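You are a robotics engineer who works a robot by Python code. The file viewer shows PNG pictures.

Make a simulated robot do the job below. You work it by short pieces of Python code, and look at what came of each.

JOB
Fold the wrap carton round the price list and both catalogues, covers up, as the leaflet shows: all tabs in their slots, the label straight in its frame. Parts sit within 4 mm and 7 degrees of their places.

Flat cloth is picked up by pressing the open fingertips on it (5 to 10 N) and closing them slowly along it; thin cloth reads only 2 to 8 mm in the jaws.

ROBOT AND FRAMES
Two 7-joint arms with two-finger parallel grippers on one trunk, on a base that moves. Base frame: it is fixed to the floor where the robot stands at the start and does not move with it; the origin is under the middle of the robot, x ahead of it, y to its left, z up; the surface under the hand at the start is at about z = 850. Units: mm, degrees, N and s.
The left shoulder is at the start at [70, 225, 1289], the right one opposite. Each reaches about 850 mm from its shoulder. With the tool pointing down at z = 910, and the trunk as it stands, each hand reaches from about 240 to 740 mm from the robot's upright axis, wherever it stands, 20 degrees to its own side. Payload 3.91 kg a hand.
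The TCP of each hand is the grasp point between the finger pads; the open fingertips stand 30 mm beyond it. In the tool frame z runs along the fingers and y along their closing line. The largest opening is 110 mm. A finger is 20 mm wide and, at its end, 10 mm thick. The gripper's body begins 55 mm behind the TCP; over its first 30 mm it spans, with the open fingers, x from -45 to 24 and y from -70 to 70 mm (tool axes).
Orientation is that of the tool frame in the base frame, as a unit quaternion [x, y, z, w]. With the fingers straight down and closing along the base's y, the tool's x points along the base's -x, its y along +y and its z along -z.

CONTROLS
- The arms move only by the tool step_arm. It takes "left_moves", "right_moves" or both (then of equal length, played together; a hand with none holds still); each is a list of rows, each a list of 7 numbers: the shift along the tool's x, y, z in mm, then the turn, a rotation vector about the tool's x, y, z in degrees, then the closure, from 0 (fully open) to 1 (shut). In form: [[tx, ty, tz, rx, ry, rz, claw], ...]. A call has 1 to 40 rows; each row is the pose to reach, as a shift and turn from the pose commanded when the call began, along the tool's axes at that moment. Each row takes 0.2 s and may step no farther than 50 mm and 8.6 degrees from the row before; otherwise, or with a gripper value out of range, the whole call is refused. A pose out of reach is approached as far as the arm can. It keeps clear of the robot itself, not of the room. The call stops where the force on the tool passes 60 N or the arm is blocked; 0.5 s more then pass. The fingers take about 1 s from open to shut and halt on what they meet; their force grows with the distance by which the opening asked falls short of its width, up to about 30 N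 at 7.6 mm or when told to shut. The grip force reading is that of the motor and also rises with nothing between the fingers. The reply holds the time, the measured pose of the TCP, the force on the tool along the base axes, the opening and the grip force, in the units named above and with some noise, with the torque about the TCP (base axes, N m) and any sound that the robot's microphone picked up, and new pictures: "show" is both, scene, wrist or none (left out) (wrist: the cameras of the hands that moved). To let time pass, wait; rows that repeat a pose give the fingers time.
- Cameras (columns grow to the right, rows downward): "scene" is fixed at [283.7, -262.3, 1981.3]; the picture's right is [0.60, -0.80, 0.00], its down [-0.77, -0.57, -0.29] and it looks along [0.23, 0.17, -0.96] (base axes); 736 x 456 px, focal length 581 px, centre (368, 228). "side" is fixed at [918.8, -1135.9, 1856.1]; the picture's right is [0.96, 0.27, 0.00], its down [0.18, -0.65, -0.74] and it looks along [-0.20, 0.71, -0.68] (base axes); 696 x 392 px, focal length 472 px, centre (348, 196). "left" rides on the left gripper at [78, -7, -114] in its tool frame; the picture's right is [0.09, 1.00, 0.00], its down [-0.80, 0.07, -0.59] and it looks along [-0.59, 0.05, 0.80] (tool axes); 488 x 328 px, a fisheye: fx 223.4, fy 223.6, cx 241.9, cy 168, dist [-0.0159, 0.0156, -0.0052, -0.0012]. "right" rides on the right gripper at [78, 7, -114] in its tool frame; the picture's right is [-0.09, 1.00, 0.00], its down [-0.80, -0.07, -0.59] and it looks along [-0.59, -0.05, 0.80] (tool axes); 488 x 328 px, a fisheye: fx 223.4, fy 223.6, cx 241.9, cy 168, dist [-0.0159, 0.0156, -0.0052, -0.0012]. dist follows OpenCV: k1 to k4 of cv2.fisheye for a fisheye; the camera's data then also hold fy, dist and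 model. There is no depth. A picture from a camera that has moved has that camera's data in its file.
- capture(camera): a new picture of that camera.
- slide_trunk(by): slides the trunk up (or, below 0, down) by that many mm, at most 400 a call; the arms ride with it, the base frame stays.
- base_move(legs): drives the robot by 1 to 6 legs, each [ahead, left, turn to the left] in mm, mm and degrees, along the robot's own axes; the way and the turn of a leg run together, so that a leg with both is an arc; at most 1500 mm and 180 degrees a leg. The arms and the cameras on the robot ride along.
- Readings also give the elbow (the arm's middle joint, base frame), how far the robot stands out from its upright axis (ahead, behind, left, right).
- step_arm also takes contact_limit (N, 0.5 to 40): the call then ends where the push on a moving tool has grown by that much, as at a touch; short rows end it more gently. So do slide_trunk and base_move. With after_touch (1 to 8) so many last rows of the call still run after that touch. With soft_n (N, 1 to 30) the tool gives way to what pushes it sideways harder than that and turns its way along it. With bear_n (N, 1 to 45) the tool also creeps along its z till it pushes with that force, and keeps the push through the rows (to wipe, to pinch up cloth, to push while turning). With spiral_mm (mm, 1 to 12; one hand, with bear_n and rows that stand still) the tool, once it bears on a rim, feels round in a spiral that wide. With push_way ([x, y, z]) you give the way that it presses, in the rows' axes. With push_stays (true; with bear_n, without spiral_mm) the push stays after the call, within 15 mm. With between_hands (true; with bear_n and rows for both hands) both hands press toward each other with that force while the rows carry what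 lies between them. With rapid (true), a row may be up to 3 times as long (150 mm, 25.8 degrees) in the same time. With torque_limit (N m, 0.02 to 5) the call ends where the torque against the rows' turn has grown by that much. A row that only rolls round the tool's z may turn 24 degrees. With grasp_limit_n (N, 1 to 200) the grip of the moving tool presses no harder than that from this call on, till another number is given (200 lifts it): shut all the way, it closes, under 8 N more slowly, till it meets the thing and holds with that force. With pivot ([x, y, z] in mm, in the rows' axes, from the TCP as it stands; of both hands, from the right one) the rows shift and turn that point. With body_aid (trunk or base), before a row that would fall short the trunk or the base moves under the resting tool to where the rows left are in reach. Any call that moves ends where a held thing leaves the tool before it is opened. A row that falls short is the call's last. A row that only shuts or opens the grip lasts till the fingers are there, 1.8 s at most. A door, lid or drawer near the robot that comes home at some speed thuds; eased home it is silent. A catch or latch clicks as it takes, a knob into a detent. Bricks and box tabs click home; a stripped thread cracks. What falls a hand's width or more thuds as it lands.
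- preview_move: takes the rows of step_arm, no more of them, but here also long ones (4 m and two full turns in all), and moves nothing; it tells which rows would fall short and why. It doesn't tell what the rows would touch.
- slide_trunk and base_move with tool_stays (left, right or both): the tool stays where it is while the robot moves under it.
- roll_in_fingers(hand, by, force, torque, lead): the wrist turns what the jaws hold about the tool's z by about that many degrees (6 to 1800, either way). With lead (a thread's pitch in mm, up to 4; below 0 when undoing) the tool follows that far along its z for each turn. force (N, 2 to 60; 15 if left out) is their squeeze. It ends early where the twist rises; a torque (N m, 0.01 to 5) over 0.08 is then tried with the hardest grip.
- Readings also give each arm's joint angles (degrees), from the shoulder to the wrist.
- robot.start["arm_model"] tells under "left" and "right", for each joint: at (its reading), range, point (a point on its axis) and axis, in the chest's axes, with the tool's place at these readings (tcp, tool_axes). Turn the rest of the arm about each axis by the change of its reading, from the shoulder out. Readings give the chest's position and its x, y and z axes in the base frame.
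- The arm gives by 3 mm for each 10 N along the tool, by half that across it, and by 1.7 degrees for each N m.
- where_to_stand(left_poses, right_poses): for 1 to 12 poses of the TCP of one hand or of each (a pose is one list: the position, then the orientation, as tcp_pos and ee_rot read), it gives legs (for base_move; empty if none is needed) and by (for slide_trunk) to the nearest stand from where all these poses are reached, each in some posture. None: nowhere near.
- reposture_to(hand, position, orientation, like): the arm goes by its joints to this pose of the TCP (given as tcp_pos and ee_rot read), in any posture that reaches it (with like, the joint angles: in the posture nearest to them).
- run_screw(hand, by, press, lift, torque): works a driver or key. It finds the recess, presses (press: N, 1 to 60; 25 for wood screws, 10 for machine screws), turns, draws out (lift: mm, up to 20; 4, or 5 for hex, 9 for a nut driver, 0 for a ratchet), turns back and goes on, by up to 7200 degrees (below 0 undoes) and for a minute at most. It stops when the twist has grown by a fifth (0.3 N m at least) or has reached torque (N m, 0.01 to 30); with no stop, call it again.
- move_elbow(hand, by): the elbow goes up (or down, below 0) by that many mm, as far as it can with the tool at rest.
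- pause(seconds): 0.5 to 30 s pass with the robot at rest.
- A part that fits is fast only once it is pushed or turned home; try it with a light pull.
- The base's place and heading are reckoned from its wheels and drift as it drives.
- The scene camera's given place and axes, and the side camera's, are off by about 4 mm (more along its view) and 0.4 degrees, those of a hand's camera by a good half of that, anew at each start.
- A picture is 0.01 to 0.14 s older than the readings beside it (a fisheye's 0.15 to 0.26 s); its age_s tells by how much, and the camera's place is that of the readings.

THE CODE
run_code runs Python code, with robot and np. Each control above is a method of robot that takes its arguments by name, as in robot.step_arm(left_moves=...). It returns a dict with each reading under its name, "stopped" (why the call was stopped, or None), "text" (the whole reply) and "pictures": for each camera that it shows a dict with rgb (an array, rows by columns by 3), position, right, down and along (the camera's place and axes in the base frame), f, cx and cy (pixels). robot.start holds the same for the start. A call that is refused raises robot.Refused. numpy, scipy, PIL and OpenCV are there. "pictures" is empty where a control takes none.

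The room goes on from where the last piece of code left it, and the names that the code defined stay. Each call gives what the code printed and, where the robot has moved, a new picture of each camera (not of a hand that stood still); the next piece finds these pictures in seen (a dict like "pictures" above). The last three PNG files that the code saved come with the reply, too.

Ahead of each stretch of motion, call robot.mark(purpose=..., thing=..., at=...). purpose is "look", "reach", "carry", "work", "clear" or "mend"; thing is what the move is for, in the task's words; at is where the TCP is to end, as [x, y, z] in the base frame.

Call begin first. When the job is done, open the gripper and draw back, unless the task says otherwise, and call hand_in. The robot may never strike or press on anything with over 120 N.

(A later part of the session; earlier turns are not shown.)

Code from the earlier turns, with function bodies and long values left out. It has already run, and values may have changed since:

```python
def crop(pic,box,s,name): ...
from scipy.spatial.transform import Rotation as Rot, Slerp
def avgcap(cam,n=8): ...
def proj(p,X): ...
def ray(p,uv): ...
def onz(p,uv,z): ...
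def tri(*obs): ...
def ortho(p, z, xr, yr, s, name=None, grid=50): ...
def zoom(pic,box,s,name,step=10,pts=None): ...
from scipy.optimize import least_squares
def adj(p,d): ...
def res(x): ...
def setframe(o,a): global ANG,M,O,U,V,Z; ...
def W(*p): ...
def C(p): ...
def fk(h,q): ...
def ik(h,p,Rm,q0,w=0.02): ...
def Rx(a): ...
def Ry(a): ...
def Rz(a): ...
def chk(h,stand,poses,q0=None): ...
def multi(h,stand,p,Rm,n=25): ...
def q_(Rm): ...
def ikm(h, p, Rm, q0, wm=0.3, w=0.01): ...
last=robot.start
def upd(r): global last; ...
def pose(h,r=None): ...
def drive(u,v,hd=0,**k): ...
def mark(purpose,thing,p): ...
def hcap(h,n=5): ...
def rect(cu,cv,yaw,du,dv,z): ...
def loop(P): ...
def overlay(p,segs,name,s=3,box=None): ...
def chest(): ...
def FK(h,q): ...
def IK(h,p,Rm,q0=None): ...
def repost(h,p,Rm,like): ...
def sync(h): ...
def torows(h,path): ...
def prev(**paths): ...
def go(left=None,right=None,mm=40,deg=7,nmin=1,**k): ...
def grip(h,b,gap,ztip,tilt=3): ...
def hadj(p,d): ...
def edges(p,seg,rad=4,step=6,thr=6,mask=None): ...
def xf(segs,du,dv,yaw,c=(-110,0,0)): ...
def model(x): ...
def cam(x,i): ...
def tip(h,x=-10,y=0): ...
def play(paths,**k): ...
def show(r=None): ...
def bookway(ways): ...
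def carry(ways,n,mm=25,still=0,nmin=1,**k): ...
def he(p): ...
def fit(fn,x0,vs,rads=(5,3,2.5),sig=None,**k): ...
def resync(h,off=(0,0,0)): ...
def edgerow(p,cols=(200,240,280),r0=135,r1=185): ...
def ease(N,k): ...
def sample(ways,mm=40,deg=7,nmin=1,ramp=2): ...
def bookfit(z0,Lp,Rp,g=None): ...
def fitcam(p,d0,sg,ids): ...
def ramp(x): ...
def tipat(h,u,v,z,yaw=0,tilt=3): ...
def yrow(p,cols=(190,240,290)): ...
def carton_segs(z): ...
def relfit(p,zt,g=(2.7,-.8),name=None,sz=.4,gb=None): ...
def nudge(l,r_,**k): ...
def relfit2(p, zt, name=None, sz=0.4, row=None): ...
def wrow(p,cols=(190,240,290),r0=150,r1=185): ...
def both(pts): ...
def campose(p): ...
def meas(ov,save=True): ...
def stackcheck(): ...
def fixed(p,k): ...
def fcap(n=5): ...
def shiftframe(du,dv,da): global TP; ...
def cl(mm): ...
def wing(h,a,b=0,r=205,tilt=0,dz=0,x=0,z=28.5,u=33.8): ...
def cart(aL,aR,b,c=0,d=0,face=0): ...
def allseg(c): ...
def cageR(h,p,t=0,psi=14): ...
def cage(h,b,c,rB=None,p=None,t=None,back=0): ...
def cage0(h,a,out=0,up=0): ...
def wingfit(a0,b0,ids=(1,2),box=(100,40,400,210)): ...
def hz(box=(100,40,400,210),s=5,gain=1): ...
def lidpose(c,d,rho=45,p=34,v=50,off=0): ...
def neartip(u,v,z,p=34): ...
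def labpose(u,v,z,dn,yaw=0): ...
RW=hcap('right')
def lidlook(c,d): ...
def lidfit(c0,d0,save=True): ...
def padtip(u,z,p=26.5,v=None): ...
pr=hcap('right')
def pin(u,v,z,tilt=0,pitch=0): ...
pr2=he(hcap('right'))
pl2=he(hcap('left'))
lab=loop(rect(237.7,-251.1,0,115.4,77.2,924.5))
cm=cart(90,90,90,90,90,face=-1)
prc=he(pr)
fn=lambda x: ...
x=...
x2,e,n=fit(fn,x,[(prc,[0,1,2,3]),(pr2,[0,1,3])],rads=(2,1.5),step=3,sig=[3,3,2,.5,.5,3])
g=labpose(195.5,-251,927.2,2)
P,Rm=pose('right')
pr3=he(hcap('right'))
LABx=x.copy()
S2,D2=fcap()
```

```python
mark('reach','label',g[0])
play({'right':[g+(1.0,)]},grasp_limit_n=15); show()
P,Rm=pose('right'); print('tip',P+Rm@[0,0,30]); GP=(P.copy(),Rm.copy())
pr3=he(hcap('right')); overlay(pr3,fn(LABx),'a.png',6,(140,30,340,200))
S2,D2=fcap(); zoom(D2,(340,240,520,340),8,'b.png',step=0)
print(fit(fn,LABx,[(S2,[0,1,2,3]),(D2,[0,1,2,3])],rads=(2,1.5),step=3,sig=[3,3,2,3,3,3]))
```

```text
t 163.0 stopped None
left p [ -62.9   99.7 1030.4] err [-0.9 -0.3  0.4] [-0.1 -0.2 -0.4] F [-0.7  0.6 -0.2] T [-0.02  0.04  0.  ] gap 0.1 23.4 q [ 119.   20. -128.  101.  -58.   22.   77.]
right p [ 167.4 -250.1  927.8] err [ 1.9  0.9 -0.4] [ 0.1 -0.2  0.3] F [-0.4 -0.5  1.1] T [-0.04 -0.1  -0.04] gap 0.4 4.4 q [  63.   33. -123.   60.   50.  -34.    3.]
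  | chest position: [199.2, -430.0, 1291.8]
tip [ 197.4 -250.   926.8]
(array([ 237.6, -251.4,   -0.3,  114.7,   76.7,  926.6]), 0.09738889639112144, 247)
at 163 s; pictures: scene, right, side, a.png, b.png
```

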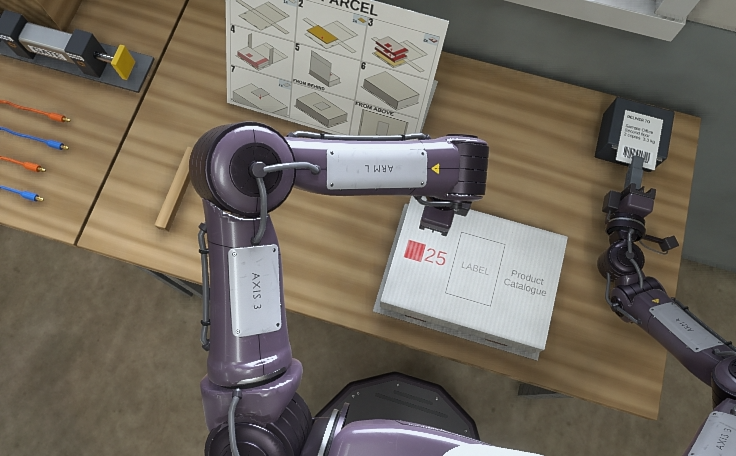

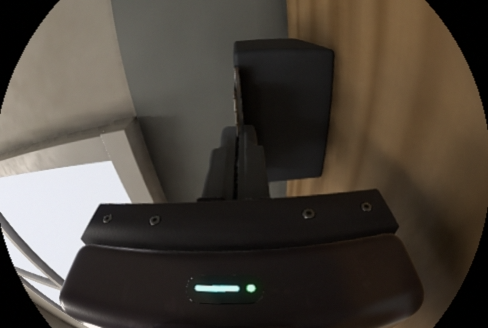

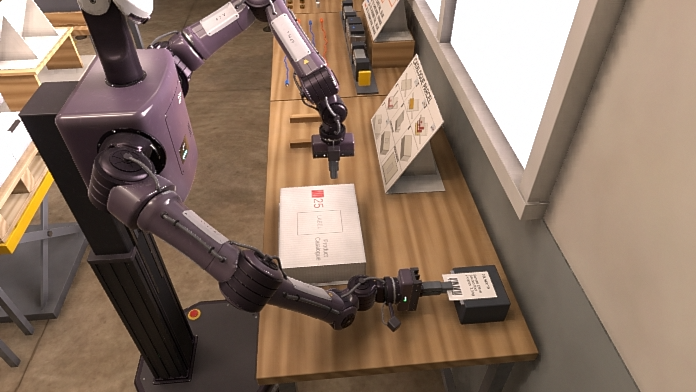

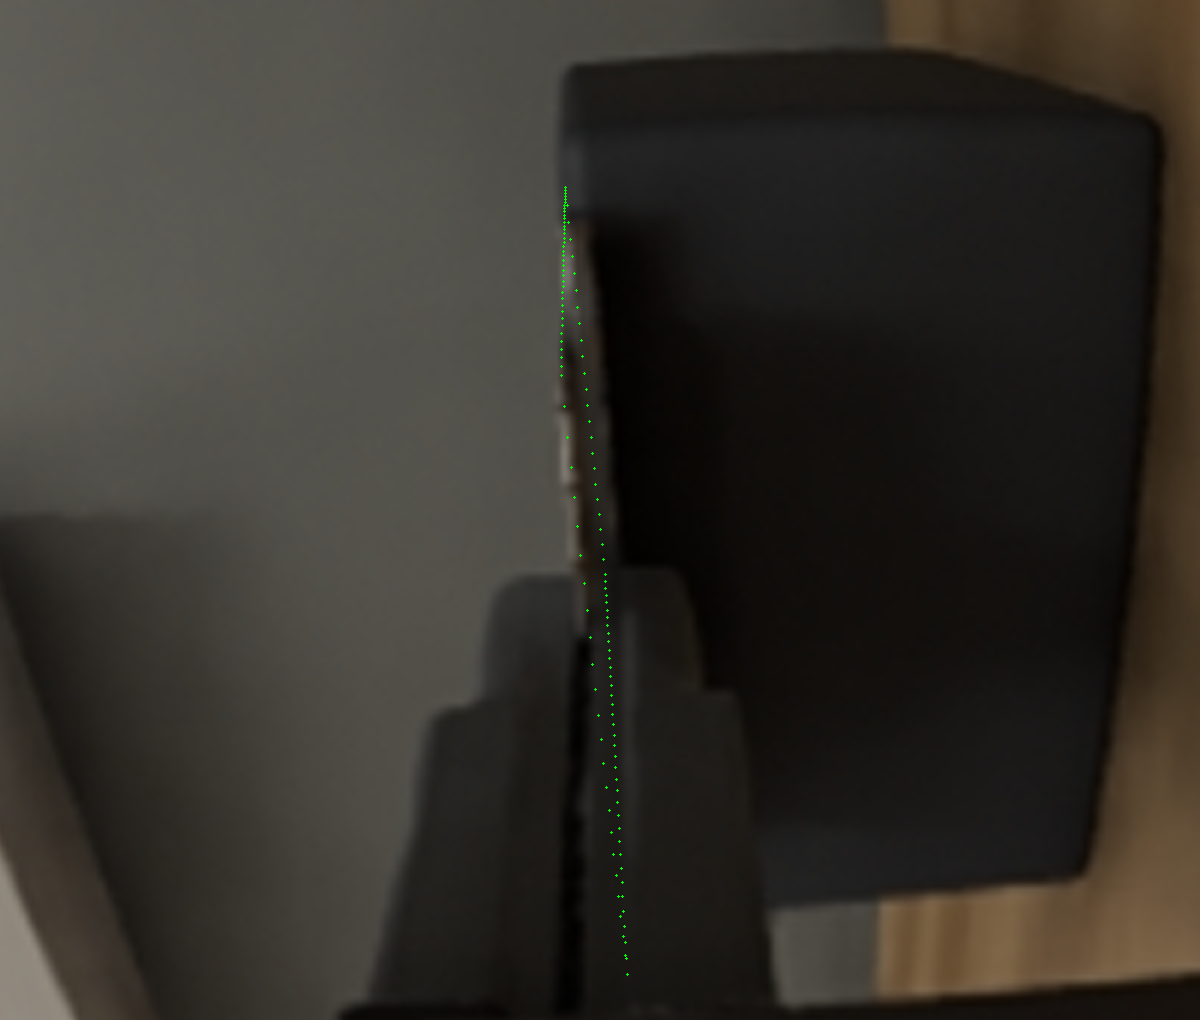

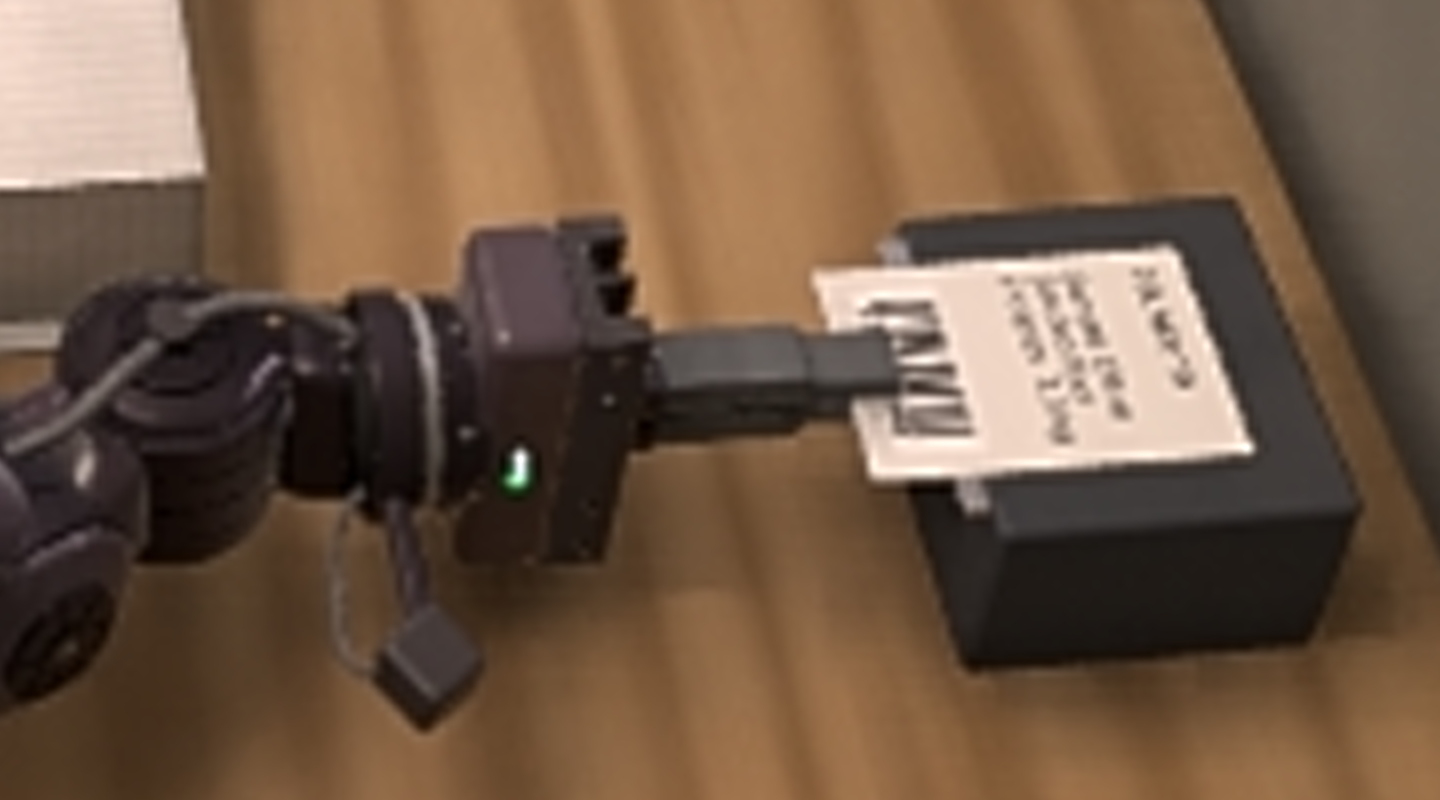

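```python
mark('carry','label',labpose(-152,0,937,7)[0])
go(right=[labpose(193,-251,938,2),labpose(178,-249,958,2.5)],mm=14,deg=3); show()
def labseg(x,PR=None):
    P,Rm=PR or pose('right'); Rl=Rm@Rot.from_rotvec(np.radians([x[3],x[4],x[5]])).as_matrix(); o=P+Rm@np.array([x[0],x[1],30+x[2]])
    return loop([o+Rl@np.array([a,0,b]) for a,b in((38.4,-17.3),(38.4,97.6),(-38.4,97.6),(-38.4,-17.3))])
S2,D2=fcap()
xl,e,n=fit(labseg,[1.4,0,0,0,0,0],[(S2,[0,1,2,3]),(D2,[0,1,2,3])],rads=(3,2,1.5),step=3,sig=[3,1,3,3,3,3]); print(xl,e,n)
overlay(S2,labseg(xl),'a.png',8,(580,90,700,220)); overlay(D2,labseg(xl),'b.png',8,(360,240,520,340))
```

```text
t 164.3 stopped None
left p [ -62.8   99.4 1030.3] err [-0.8 -0.6  0.3] [-0.1 -0.2 -0.4] F [ 0.2 -0.2  0.4] T [ 0.04 -0.    0.  ] gap 0.1 23.3 q [ 119.   20. -128.  101.  -58.   22.   77.]
right p [ 148.2 -249.5  958.4] err [ 0.1 -0.5 -0.9] [0.1 0.3 0.3] F [ 0.4 -0.7 -1.2] T [0.02 0.02 0.03] gap 0.4 4.3 q [  68.   40. -123.   73.   50.  -36.   -3.]
  | chest position: [199.5, -430.3, 1291.8]
[ 1.1 -0.1  1.1 -4.  -0.5  0.7] 0.1993521556057261 143
at 164 s; pictures: scene, right, side, a.png, b.png
```

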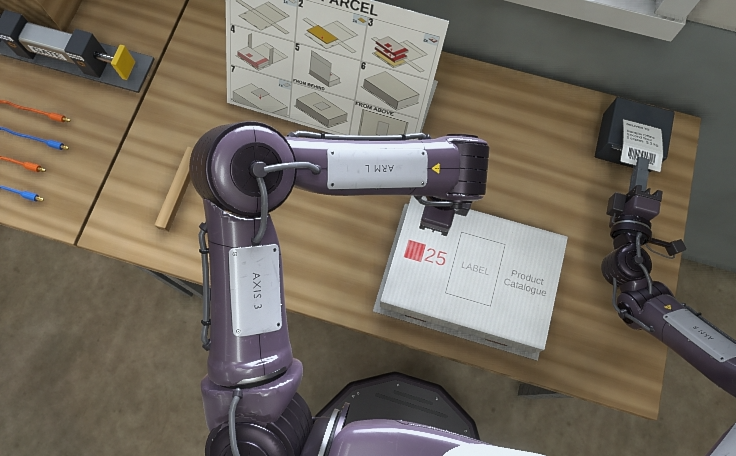

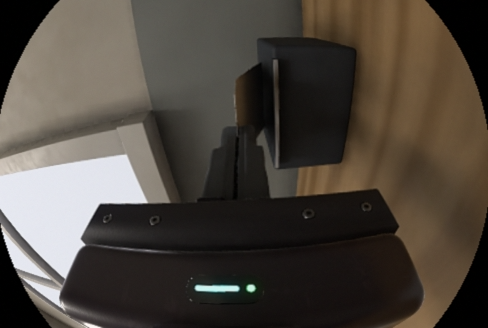

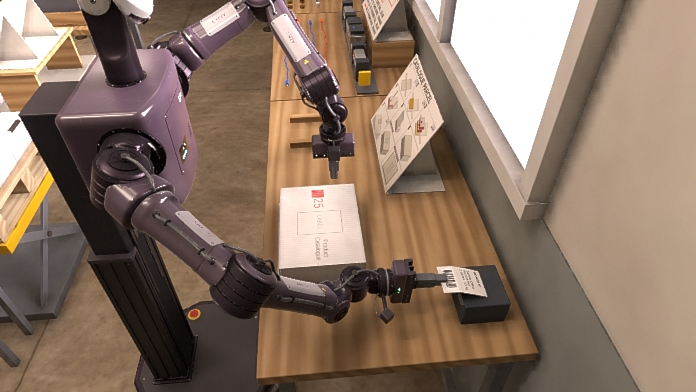

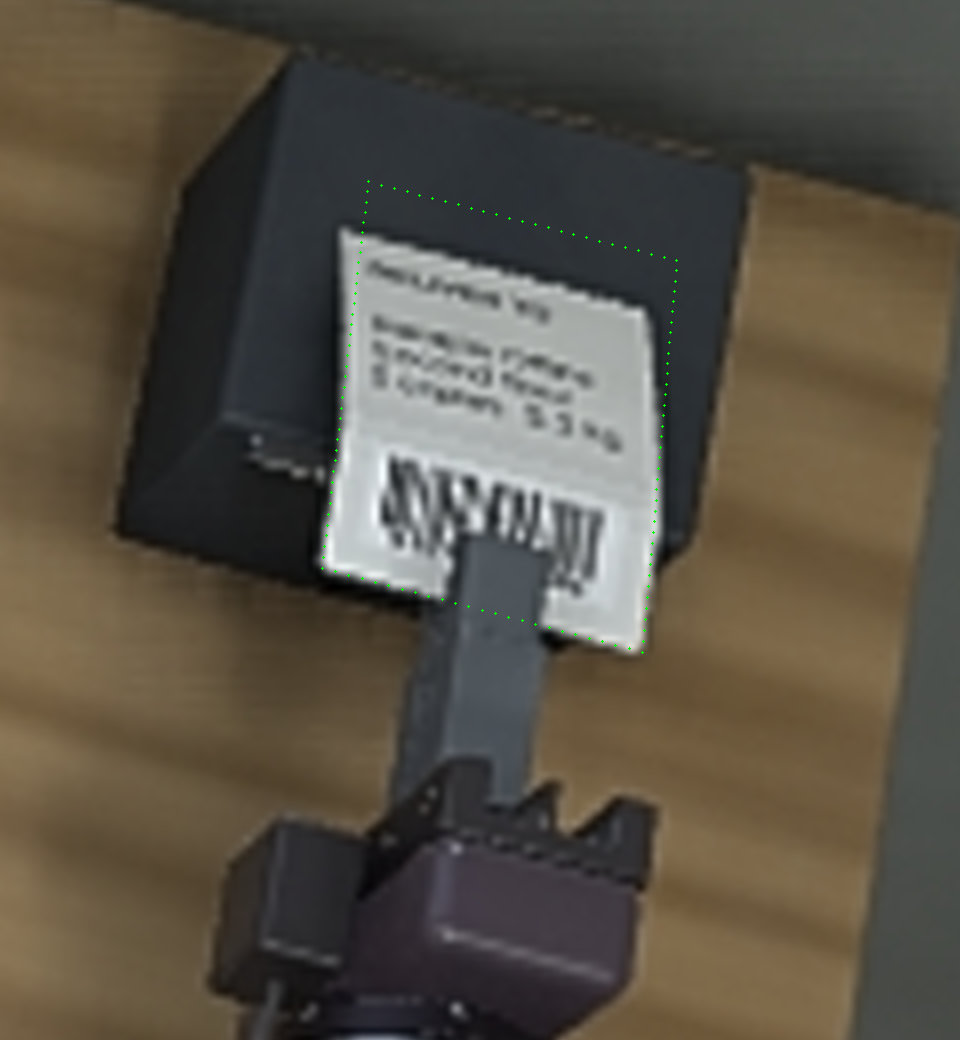

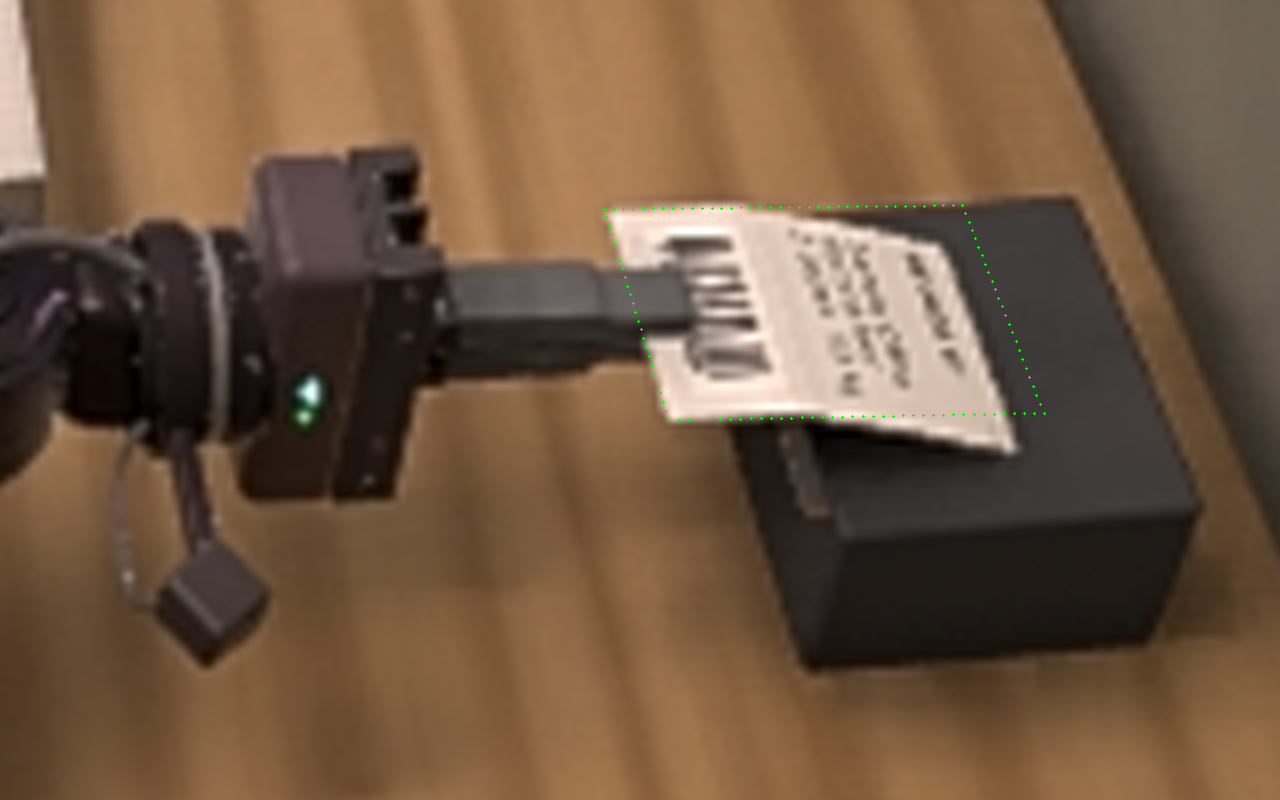

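```python
def labpts(x,PR=None):
    # x: dx,dy,dz,rx,ry,rz (near piece in the tool frame), bend, L1, L2
    P,Rm=PR or pose('right'); Rl=Rm@Rot.from_rotvec(np.radians([x[3],x[4],x[5]])).as_matrix(); o=P+Rm@np.array([x[0],x[1],30+x[2]])
    dn=-np.sign(Rm[2,1]); b=np.radians(x[6]); h=-17.3+x[7]
    prof=[(0,-17.3),(0,h),(dn*x[8]*np.sin(b),h+x[8]*np.cos(b))]
    return np.array([[o+Rl@np.array([a,y_,z_]) for y_,z_ in prof] for a in (38.4,-38.4)])
def labseg2(x,PR=None):
    A,B=labpts(x,PR); return loop([A[0],A[1],A[2],B[2],B[1],B[0]])
pr4=he(hcap('right'))
xl,e,n=fit(labseg2,[1.4,0,1,0,0,0,22,50,65],[(S2,range(6)),(D2,range(6))],rads=(3,2,1.5),step=3,sig=[3,1,3,3,3,3,10,5,5]); print(xl,e,n); print(labpts(xl))
overlay(S2,labseg2(xl),'a.png',8,(580,90,700,220)); overlay(D2,labseg2(xl),'b.png',8,(360,240,520,340))
q=dict(pr4); q['rgb']=(255*(pr4['rgb']/255.)**.55).astype(np.uint8); overlay(q,labseg2(xl),'c.png',8,(190,40,310,170))
```

```text
[ 1.1 -0.4  1.9  2.2  0.4  0.2 21.6 39.  75.8] 0.09642817124233734 246
[[[ 162.7 -288.7  957.2]
  [ 201.7 -288.8  956.7]
  [ 271.9 -288.7  928.1]]

 [[ 162.8 -211.9  957.6]
  [ 201.8 -212.   957.1]
  [ 272.  -211.9  928.5]]]
at 164 s; pictures: a.png, b.png, c.png
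```

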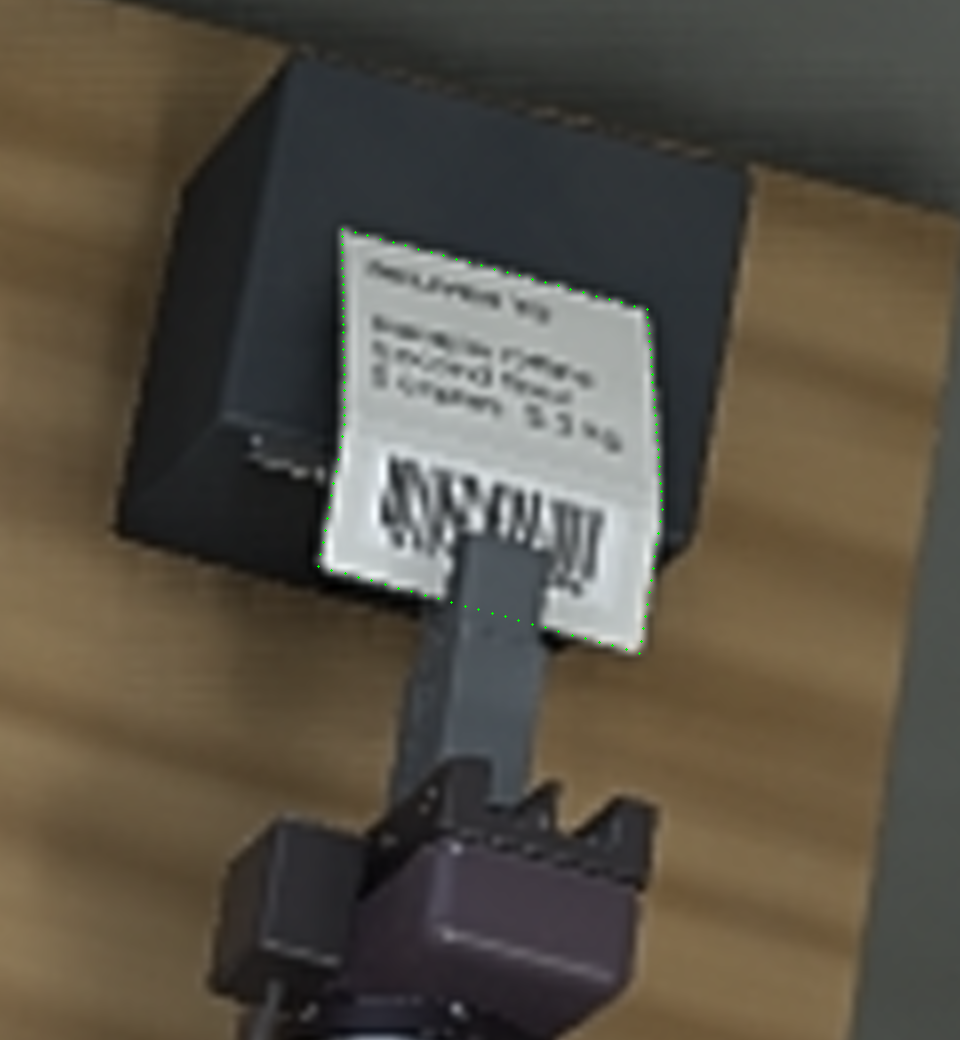

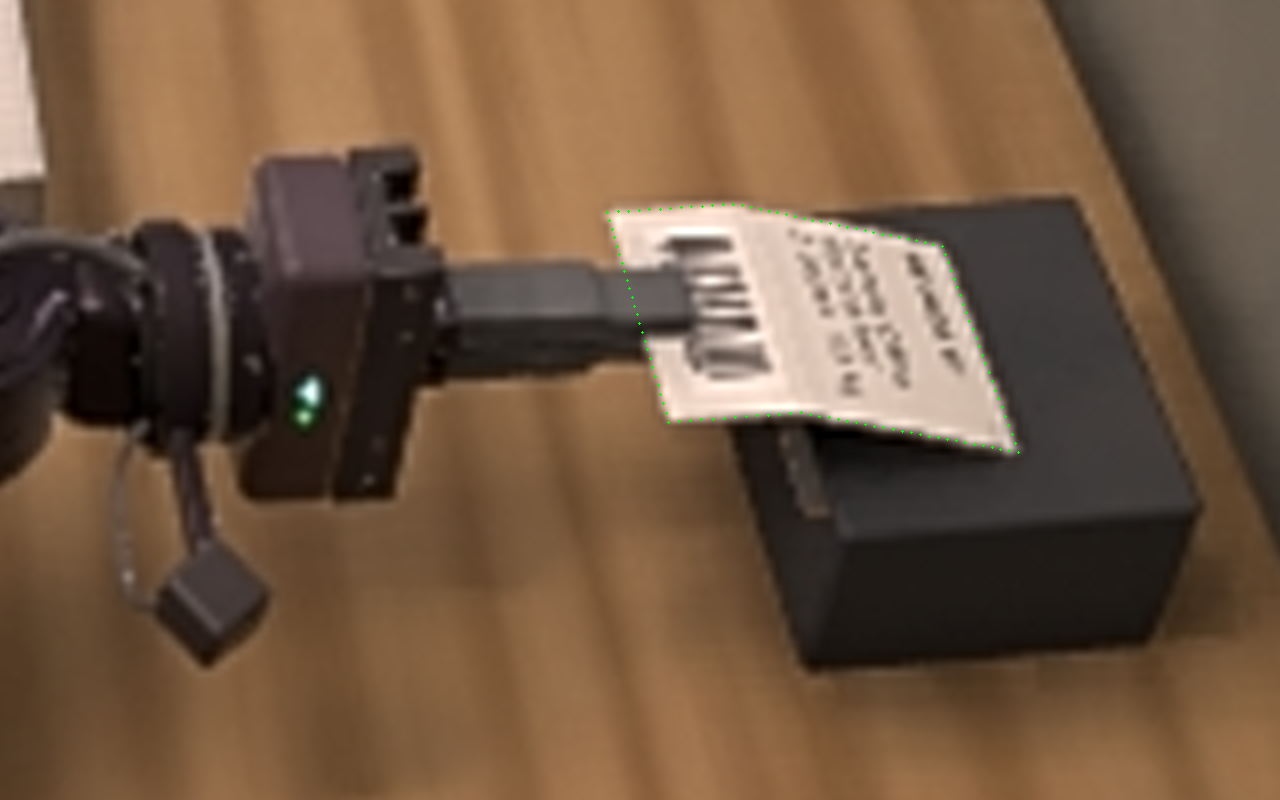

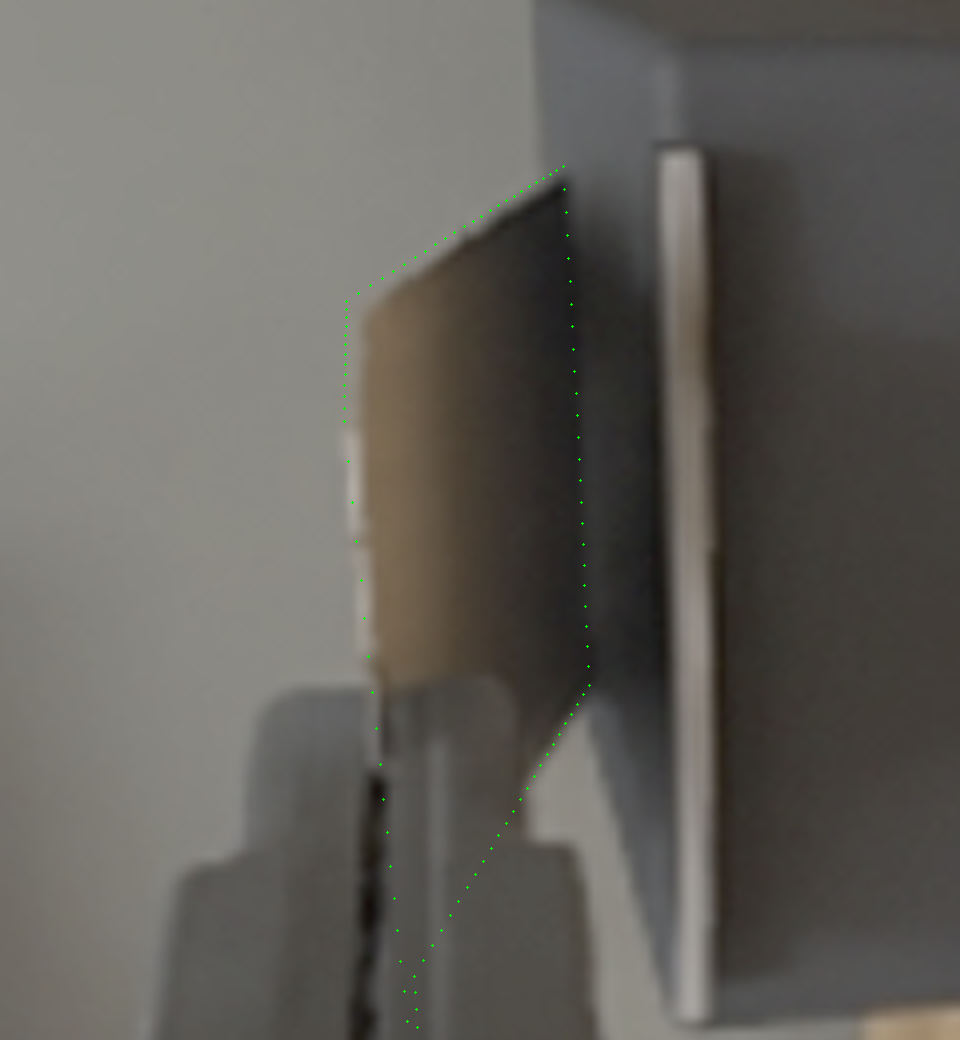

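```python
FC=np.array([-110.4,-0.6]); ZL=921.5
def lay(a,th,h=0,du=0,dv=0,yaw=0,reach=23.6,L2=75.8):
    # a: slope of the label's body, th: tilt of the jaws, h: height of the far edge over the lid
    far=np.array([FC[0]+57.4+du,ZL+h]); hg=far+L2*np.array([-np.cos(np.radians(a)),np.sin(np.radians(a))])
    t=hg+reach*np.array([-np.cos(np.radians(th)),np.sin(np.radians(th))])
    return labpose(t[0],FC[1]+1.1+dv,t[1],th,yaw)
way=[labpose(150,-235,992,3),labpose(-20,-110,1010,4),lay(26,5,40),lay(26,5,0),lay(13,17),lay(0,28),labpose(-190,0,965,28)]
prev(right=way)
q=np.array(last['right_joint angles'])
for w in way:
    r_=IK('right',w[0],w[1],q); print(w[0],r_); q=r_[0] if isinstance(r_,tuple) else r_
print([j['range'] for j in robot.start['arm_model']['right']['joints']] if 'joints' in robot.start['arm_model']['right'] else robot.start['arm_model']['right'].keys())
```

```text
right hand would fall short: row 7 (row 7: the arm would meet the robot's body; short by 34.0 mm and 0.0 degrees; another posture of the arm reaches the last pose; with body_aid the robot looks for a place from which the rows are in reach)
[ 120.  -235.   993.6] (array([  70.9,   44.5, -122.9,   84.8,   51.6,  -40.3,  -10.3]), np.float64(6.8641248547111e-05), np.float64(24.132344491052237))
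[ -49.9 -110.  1012.1] (array([  6.3,  32.9, -62.8, 115. ,  63.2, -21.3, -79.1]), np.float64(0.0009032237551844014), np.float64(20.8449271639762))
[-174.5    0.5  999.4] (array([ -21. ,    9. ,  -63.1,  115.5,   61.7,    4.4, -103.8]), np.float64(0.00024188116000731938), np.float64(22.337507428788825))
[-174.5    0.5  959.4] (array([-21.5,   8.7, -60.7, 108.4,  59.9,   7.5, -97.5]), np.float64(4.170181205484929e-05), np.float64(24.09477899673768))
[-178.1    0.5  954.2] (array([ -24. ,    6.2,  -59.3,  114.3,   59.9,   -5.3, -104.7]), np.float64(6.465349493707332e-05), np.float64(24.092828979155748))
[-176.1    0.5  946.7] (array([ -25.7,    1.1,  -56.2,  117.4,   60.3,  -16.9, -112.5]), np.float64(7.37933717317433e-05), np.float64(23.70731777970301))
[-216.5    0.   979.1] (array([ -34.4,    0.4,  -60.7,  125.2,   62.1,  -10.8, -120.4]), np.float64(0.0019483424882322865), np.float64(18.761906265258602))
dict_keys(['at', 'range', 'point', 'axis', 'slides', 'tcp', 'tool_axes'])
at 164 s; pictures: scene, side
```

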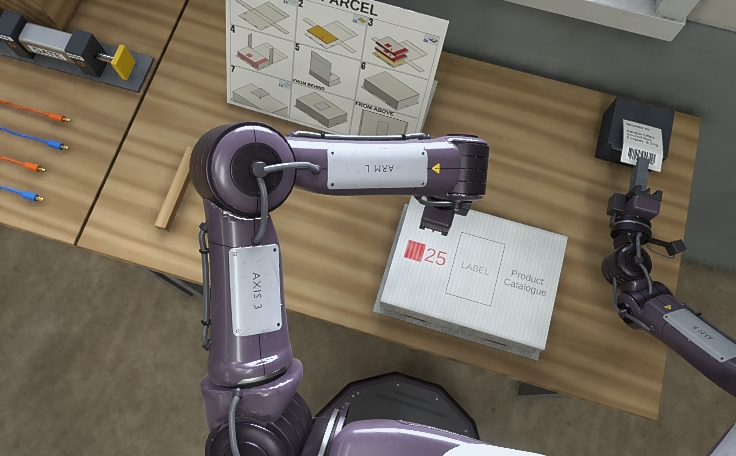

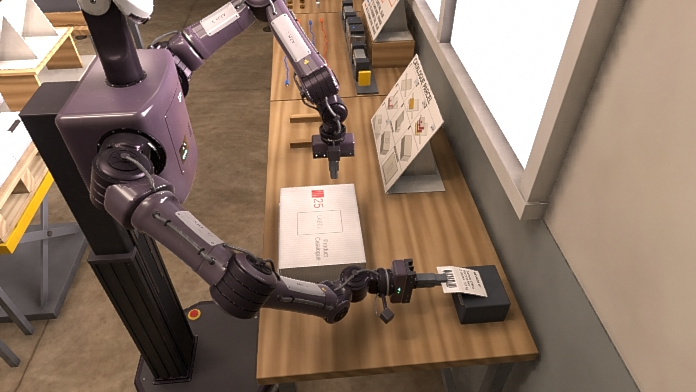

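```python
base=[labpose(150,-235,992,3),labpose(-20,-110,1010,4)]
for du in (-8,-16,-25):
    print(du); prev(right=base+[lay(26,5,40,du),lay(26,5,0,du),lay(13,17,0,du),lay(0,28,0,du)])
b2=base+[lay(26,5,40),lay(26,5,0),lay(13,17),lay(0,28)]
for w in ([labpose(-160,-15,936,28,4),labpose(-170,-60,945,28,15),labpose(-170,-160,1000,35,30)],[labpose(-160,0,938,22),labpose(-175,0,940,15),labpose(-185,-40,945,12,8),labpose(-180,-160,1000,20,25)]):
    prev(right=b2+w)
print(last['text'])
```

```text
-8
every row is in reach
-16
every row is in reach
-25
every row is in reach
right hand would fall short: row 9 (row 9: joint 4 at its end (1 is at the shoulder); short by 61.0 mm and 9.0 degrees; the last pose is in reach with the trunk moved by 50.0 mm; with body_aid the robot looks for a place from which the rows are in reach)
right hand would fall short: row 10 (row 10: joint 4 at its end (1 is at the shoulder); short by 9.0 mm and 1.0 degrees; another posture of the arm reaches the last pose; with body_aid the robot looks for a place from which the rows are in reach)
time_s: 164.3
left_tcp_pos: [613.0, -172.4, 1030.3]
left_ee_rot: [0.573, 0.819, 0.001, 0.002]
left_force: [0.2, -0.1, 0.4]
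left_wrist_torque: [0.04, 0.01, 0.0]
left_finger_gap: 0.1
left_grasp_force: 23.3
left_joint angles: [119.3, 20.3, -127.6, 101.1, -58.5, 21.5, 77.4]
left_elbow: [391.4, -23.3, 1419.6]
right_tcp_pos: [932.6, -425.5, 958.4]
right_ee_rot: [0.596, -0.412, 0.391, -0.568]
right_force: [0.6, -0.5, -1.2]
right_wrist_torque: [0.01, 0.03, 0.03]
right_finger_gap: 0.4
right_grasp_force: 4.3
right_joint angles: [67.7, 39.8, -123.2, 72.9, 49.7, -36.5, -3.0]
right_elbow: [606.5, -710.4, 1188.9]
right joints allow a turn about the tool's z of: [270.0, -180.0]
trunk travel left (down, up): [-787.0, 153.0]
robot x, y, heading: [195.3, -428.7, 20.8]
stands out: [724.0, 265.0, 386.0, 483.0]
chest position: [199.5, -430.3, 1291.8]
chest axes: [[0.9361, 0.3516, -0.0045], [-0.3516, 0.9361, 0.0008], [0.0045, 0.0008, 1.0]]
at 164 s; pictures: scene, side
```

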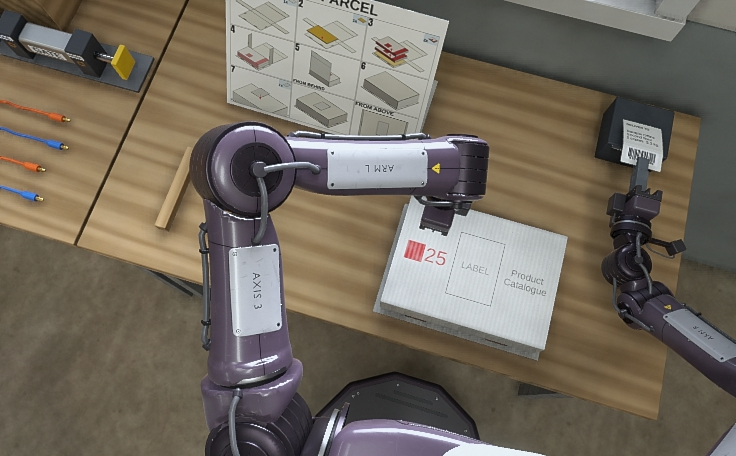

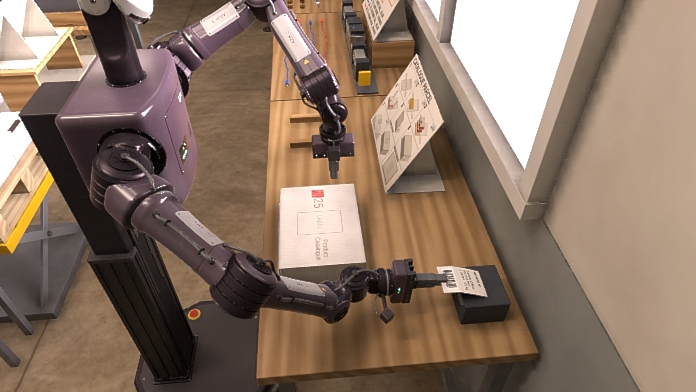

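```python
way=[labpose(155,-236,990,3),labpose(0,-100,1005,4),lay(26,5,42)]
pa=sample({'right':way},mm=32,deg=5)
t=robot.preview_move(right_moves=torows('right',pa['right']))['text']; print(len(pa['right']),t)
if 'every row' in t:
    mark('carry','label',lay(0,28)[0])
    play(pa); show()
    S2,D2=fcap(); pr5=he(hcap('right')); pl5=he(hcap('left'))
    overlay(S2,labseg2(xl),'a.png',8,(420,200,560,330)); overlay(D2,labseg2(xl),'b.png',8,(240,160,400,280)); overlay(pl5,labseg2(xl),'c.png',6,(90,80,330,210))
```

```text
16 every row is in reach
t 168.5 stopped None
left p [ -62.3  101.1 1029.8] err [-0.3  1.1 -0.2] [-0.3 -0.2 -0.4] F [-0.4 -0.1 -0.7] T [-0.01  0.01 -0.03] gap 0.1 22.7 q [ 119.   20. -128.  101.  -58.   22.   77.]
right p [-175.4   -1.2 1002.1] err [-0.8 -1.7  0.7] [-0.1 -0.3  0.2] F [-0.4 -0.4 -0.6] T [-0.01 -0.02  0.04] gap 0.4 4.1 q [ -4.  16. -80. 114.  80.  -5. -98.]
  | chest position: [196.9, -428.8, 1291.0]
at 169 s; pictures: scene, right, side, a.png, b.png, c.png
```

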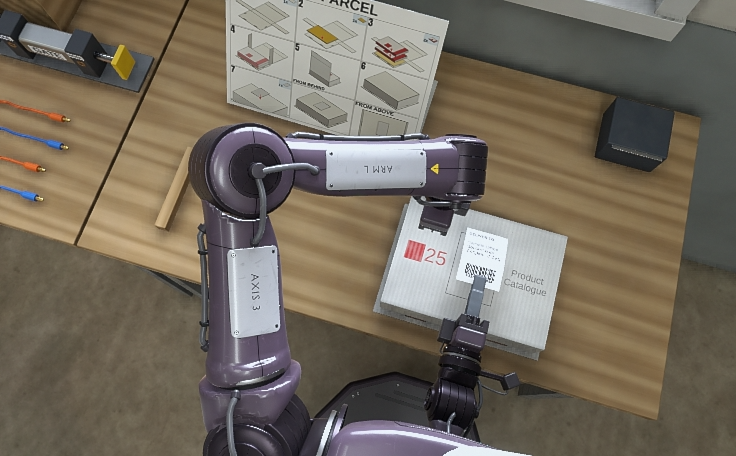

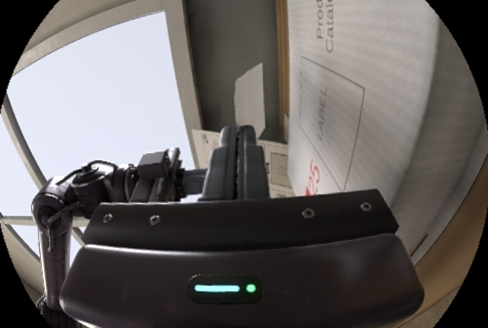

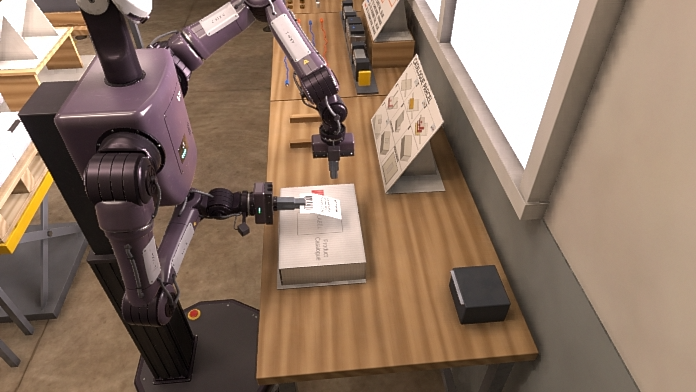

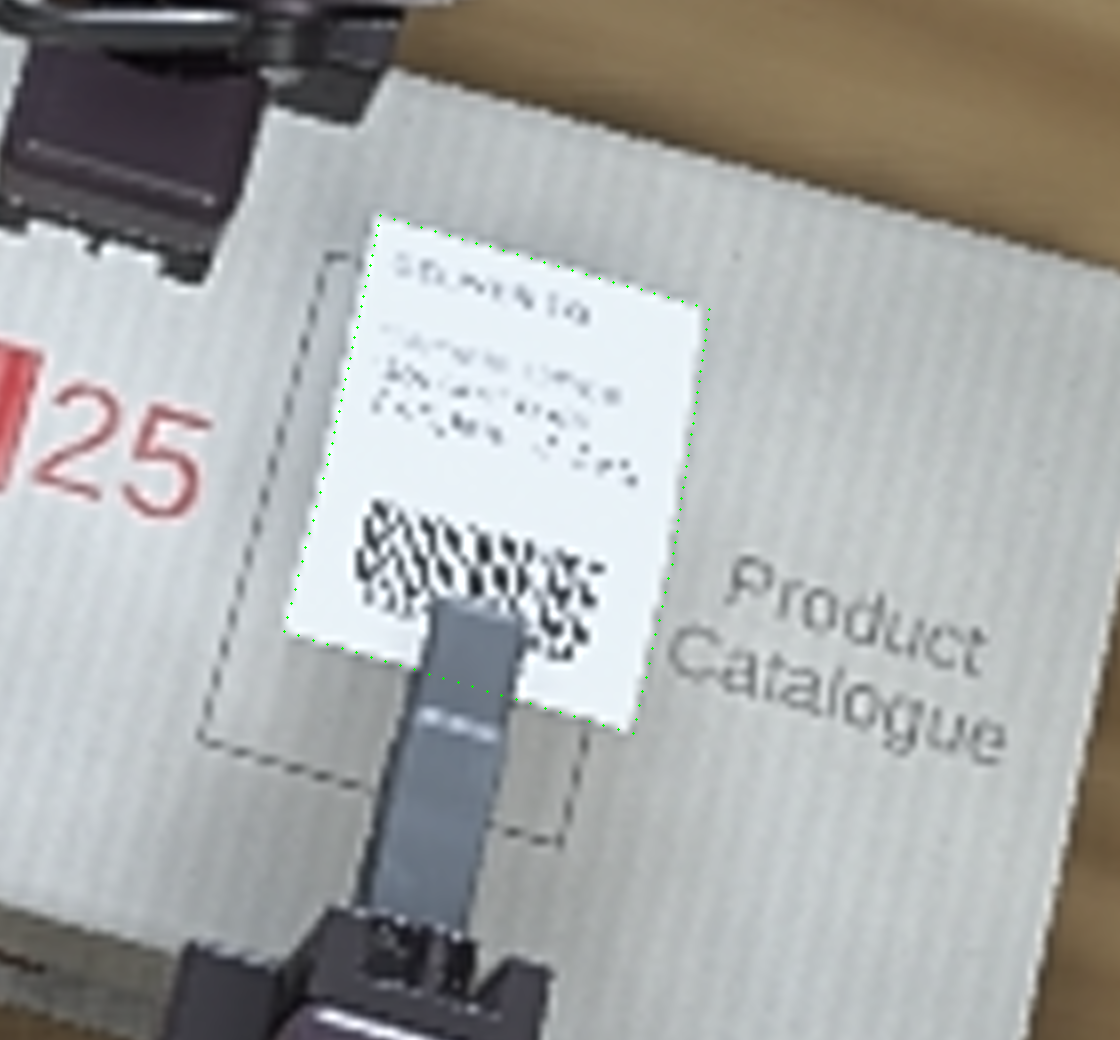

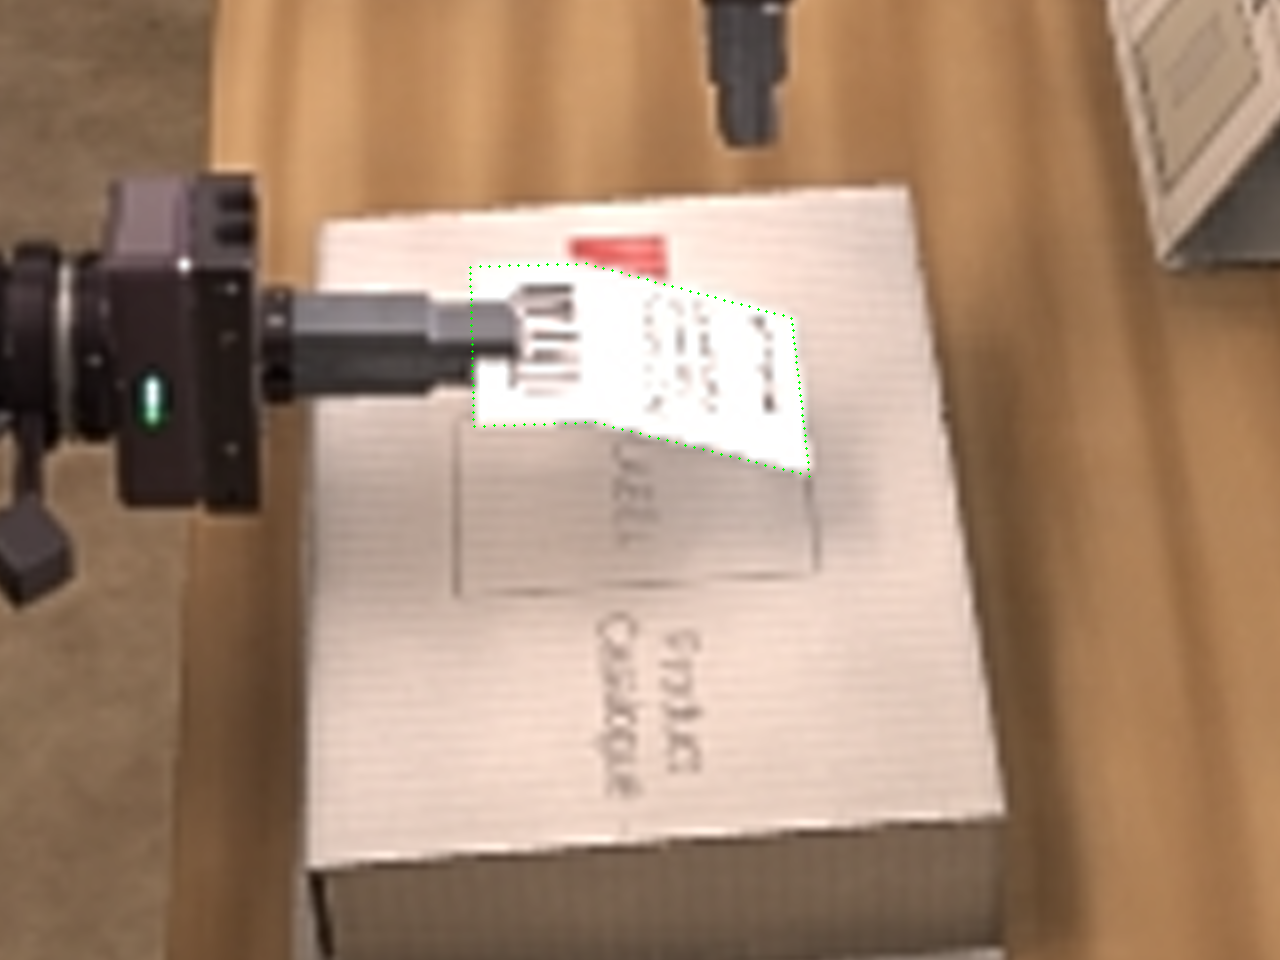

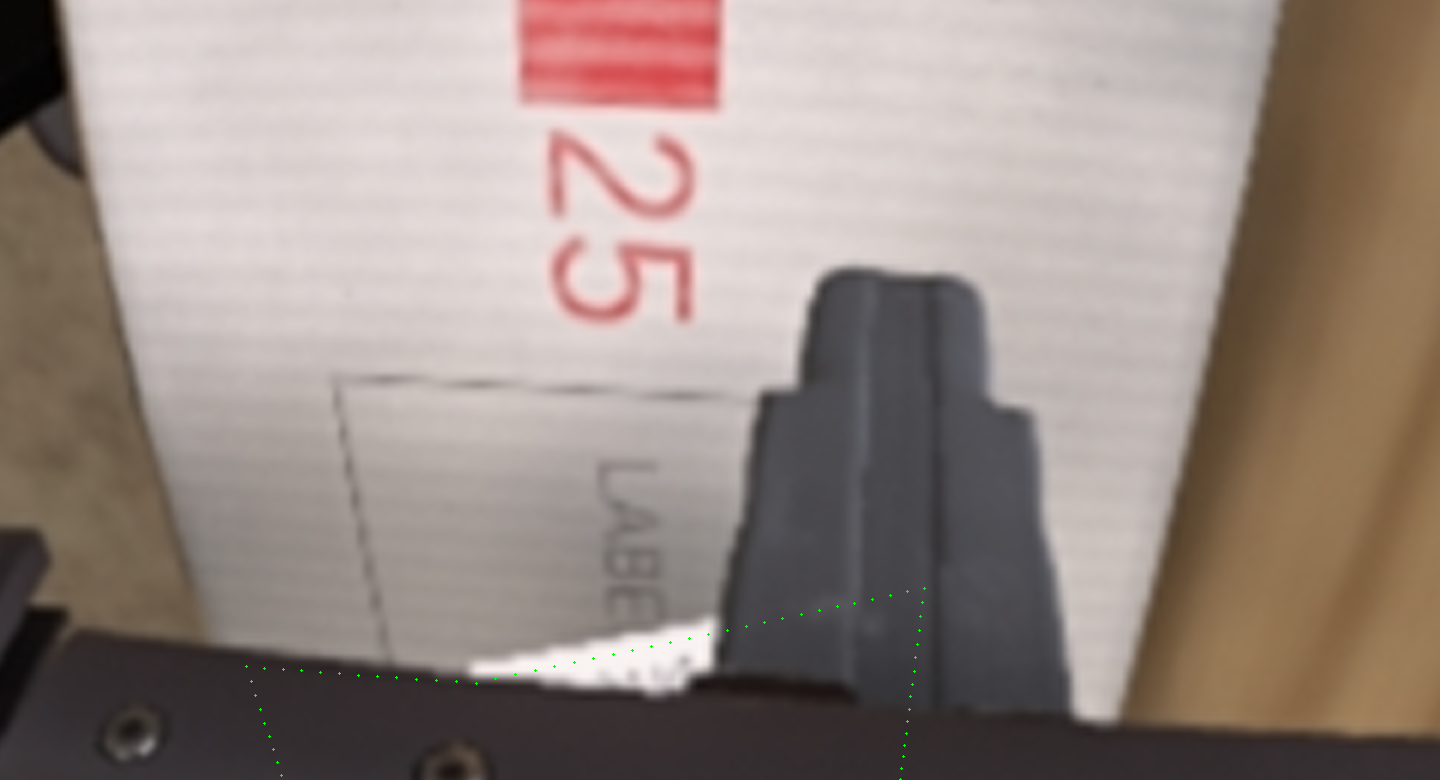

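```python
from scipy.ndimage import map_coordinates
def ridge(p,seg,rad=2.5,step=2,minc=10):
    g=p['rgb'].astype(float).mean(2); a,b=seg; n=int(np.linalg.norm(b-a)/step); out=[]
    for t in np.linspace(.05,.95,n):
        q=proj(p,W(np.array([a+(b-a)*t,a+(b-a)*(t+.01)]))); d=q[1]-q[0]; d/=np.linalg.norm(d); nn=np.array([-d[1],d[0]]); s=np.linspace(-rad,rad,21)
        P=q[0]+s[:,None]*nn; v=map_coordinates(g,[P[:,1],P[:,0]],order=1,mode='nearest'); bg=min(v[0],v[-1])
        if abs(v[0]-v[-1])<8 and bg-v.min()>minc and bg>80:
            w=np.clip(bg-v,0,None); out.append((t,q[0]+nn*(w@s)/w.sum(),nn))
    return out
def rfit(fn,x0,vs,sig):
    x0=np.array(x0,float); x=x0.copy()
    for it in range(3):
        sg=fn(x); E=[]
        for p in vs:
            for j in range(len(sg)):
                e=ridge(p,sg[j],3.5 if it==0 else 2.5)
                if e: E.append((p,j,np.array([a[0] for a in e]),np.array([a[1] for a in e]),np.array([a[2] for a in e])))
        def f(x):
            sg=fn(x); return np.concatenate([((proj(p,W(sg[j][0]+(sg[j][1]-sg[j][0])*t[:,None]))-q)*n).sum(1)/.4 for p,j,t,q,n in E]+[(x-x0)/np.array(sig)])
        s=least_squares(f,x,loss='cauchy'); x=s.x
    return x,float(np.median(abs(s.fun)))*.4,[(j,len(t)) for p,j,t,q,n in E]
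fr=lambda x:loop(rect(*x))
FR,e,n=rfit(fr,[-110.4,-.6,0,122,85.5,921.5],[S2,D2],[3,3,2,3,3,3]); print('frame fixed',FR,e,n)
print('frame right cam',rfit(fr,FR,[pr5],[3,3,2,.01,.01,3]))
print('frame left cam',rfit(fr,FR,[pl5],[3,3,2,.01,.01,.01]))
xl2,e,n=fit(labseg2,xl,[(S2,range(6)),(D2,range(6))],rads=(2,1.5),step=3,sig=[3,1,3,3,3,3,10,.3,.3]); print(xl2,e,n); print(labpts(xl2))
xl3,e,n=fit(labseg2,xl,[(pr5,[1,2,3])],rads=(3,2),step=3,sig=[3,.3,.3,.3,1,1,5,.01,.01]); print(xl3,e,n); print(labpts(xl3))
overlay(pr5,labseg2(xl2)+fr(FR),'a.png',7,(200,40,390,200))
```

```text
frame fixed [-109.9   -0.5   -0.2  123.8   84.8  924. ] 0.17395184727527935 [(0, 5), (1, 26), (2, 40), (3, 23), (1, 19), (2, 5), (3, 40)]
frame right cam (array([-111.1,   -0.2,   -0. ,  123.8,   84.8,  921.5]), 0.0483155535841242, [(0, 60), (1, 9), (2, 47), (3, 36)])
frame left cam (array([-109.9,    0.6,   -0. ,  123.8,   84.8,  924. ]), 0.15776765582547256, [(2, 25), (3, 36)])
[ 0.1 -0.2  2.5  2.9  0.2  0.9 22.5 39.  75.8] 0.13876631462573388 245
[[[-160.3  -39.6  999.7]
  [-121.4  -39.6  998.4]
  [ -52.3  -39.3  967.1]]

 [[-160.2   37.2 1000.6]
  [-121.3   37.2  999.4]
  [ -52.2   37.5  968.1]]]
[ 1.7 -0.3  1.9  2.2  1.2  0.2 23.7 39.  75.8] 0.20685074467477507 39
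[[[-161.4  -40.9 1000.5]
  [-122.4  -41.5  998.8]
  [ -54.4  -42.6  965.3]]

 [[-160.2   35.9 1000.6]
  [-121.2   35.3  998.8]
  [ -53.2   34.2  965.3]]]
at 169 s; pictures: a.png
```

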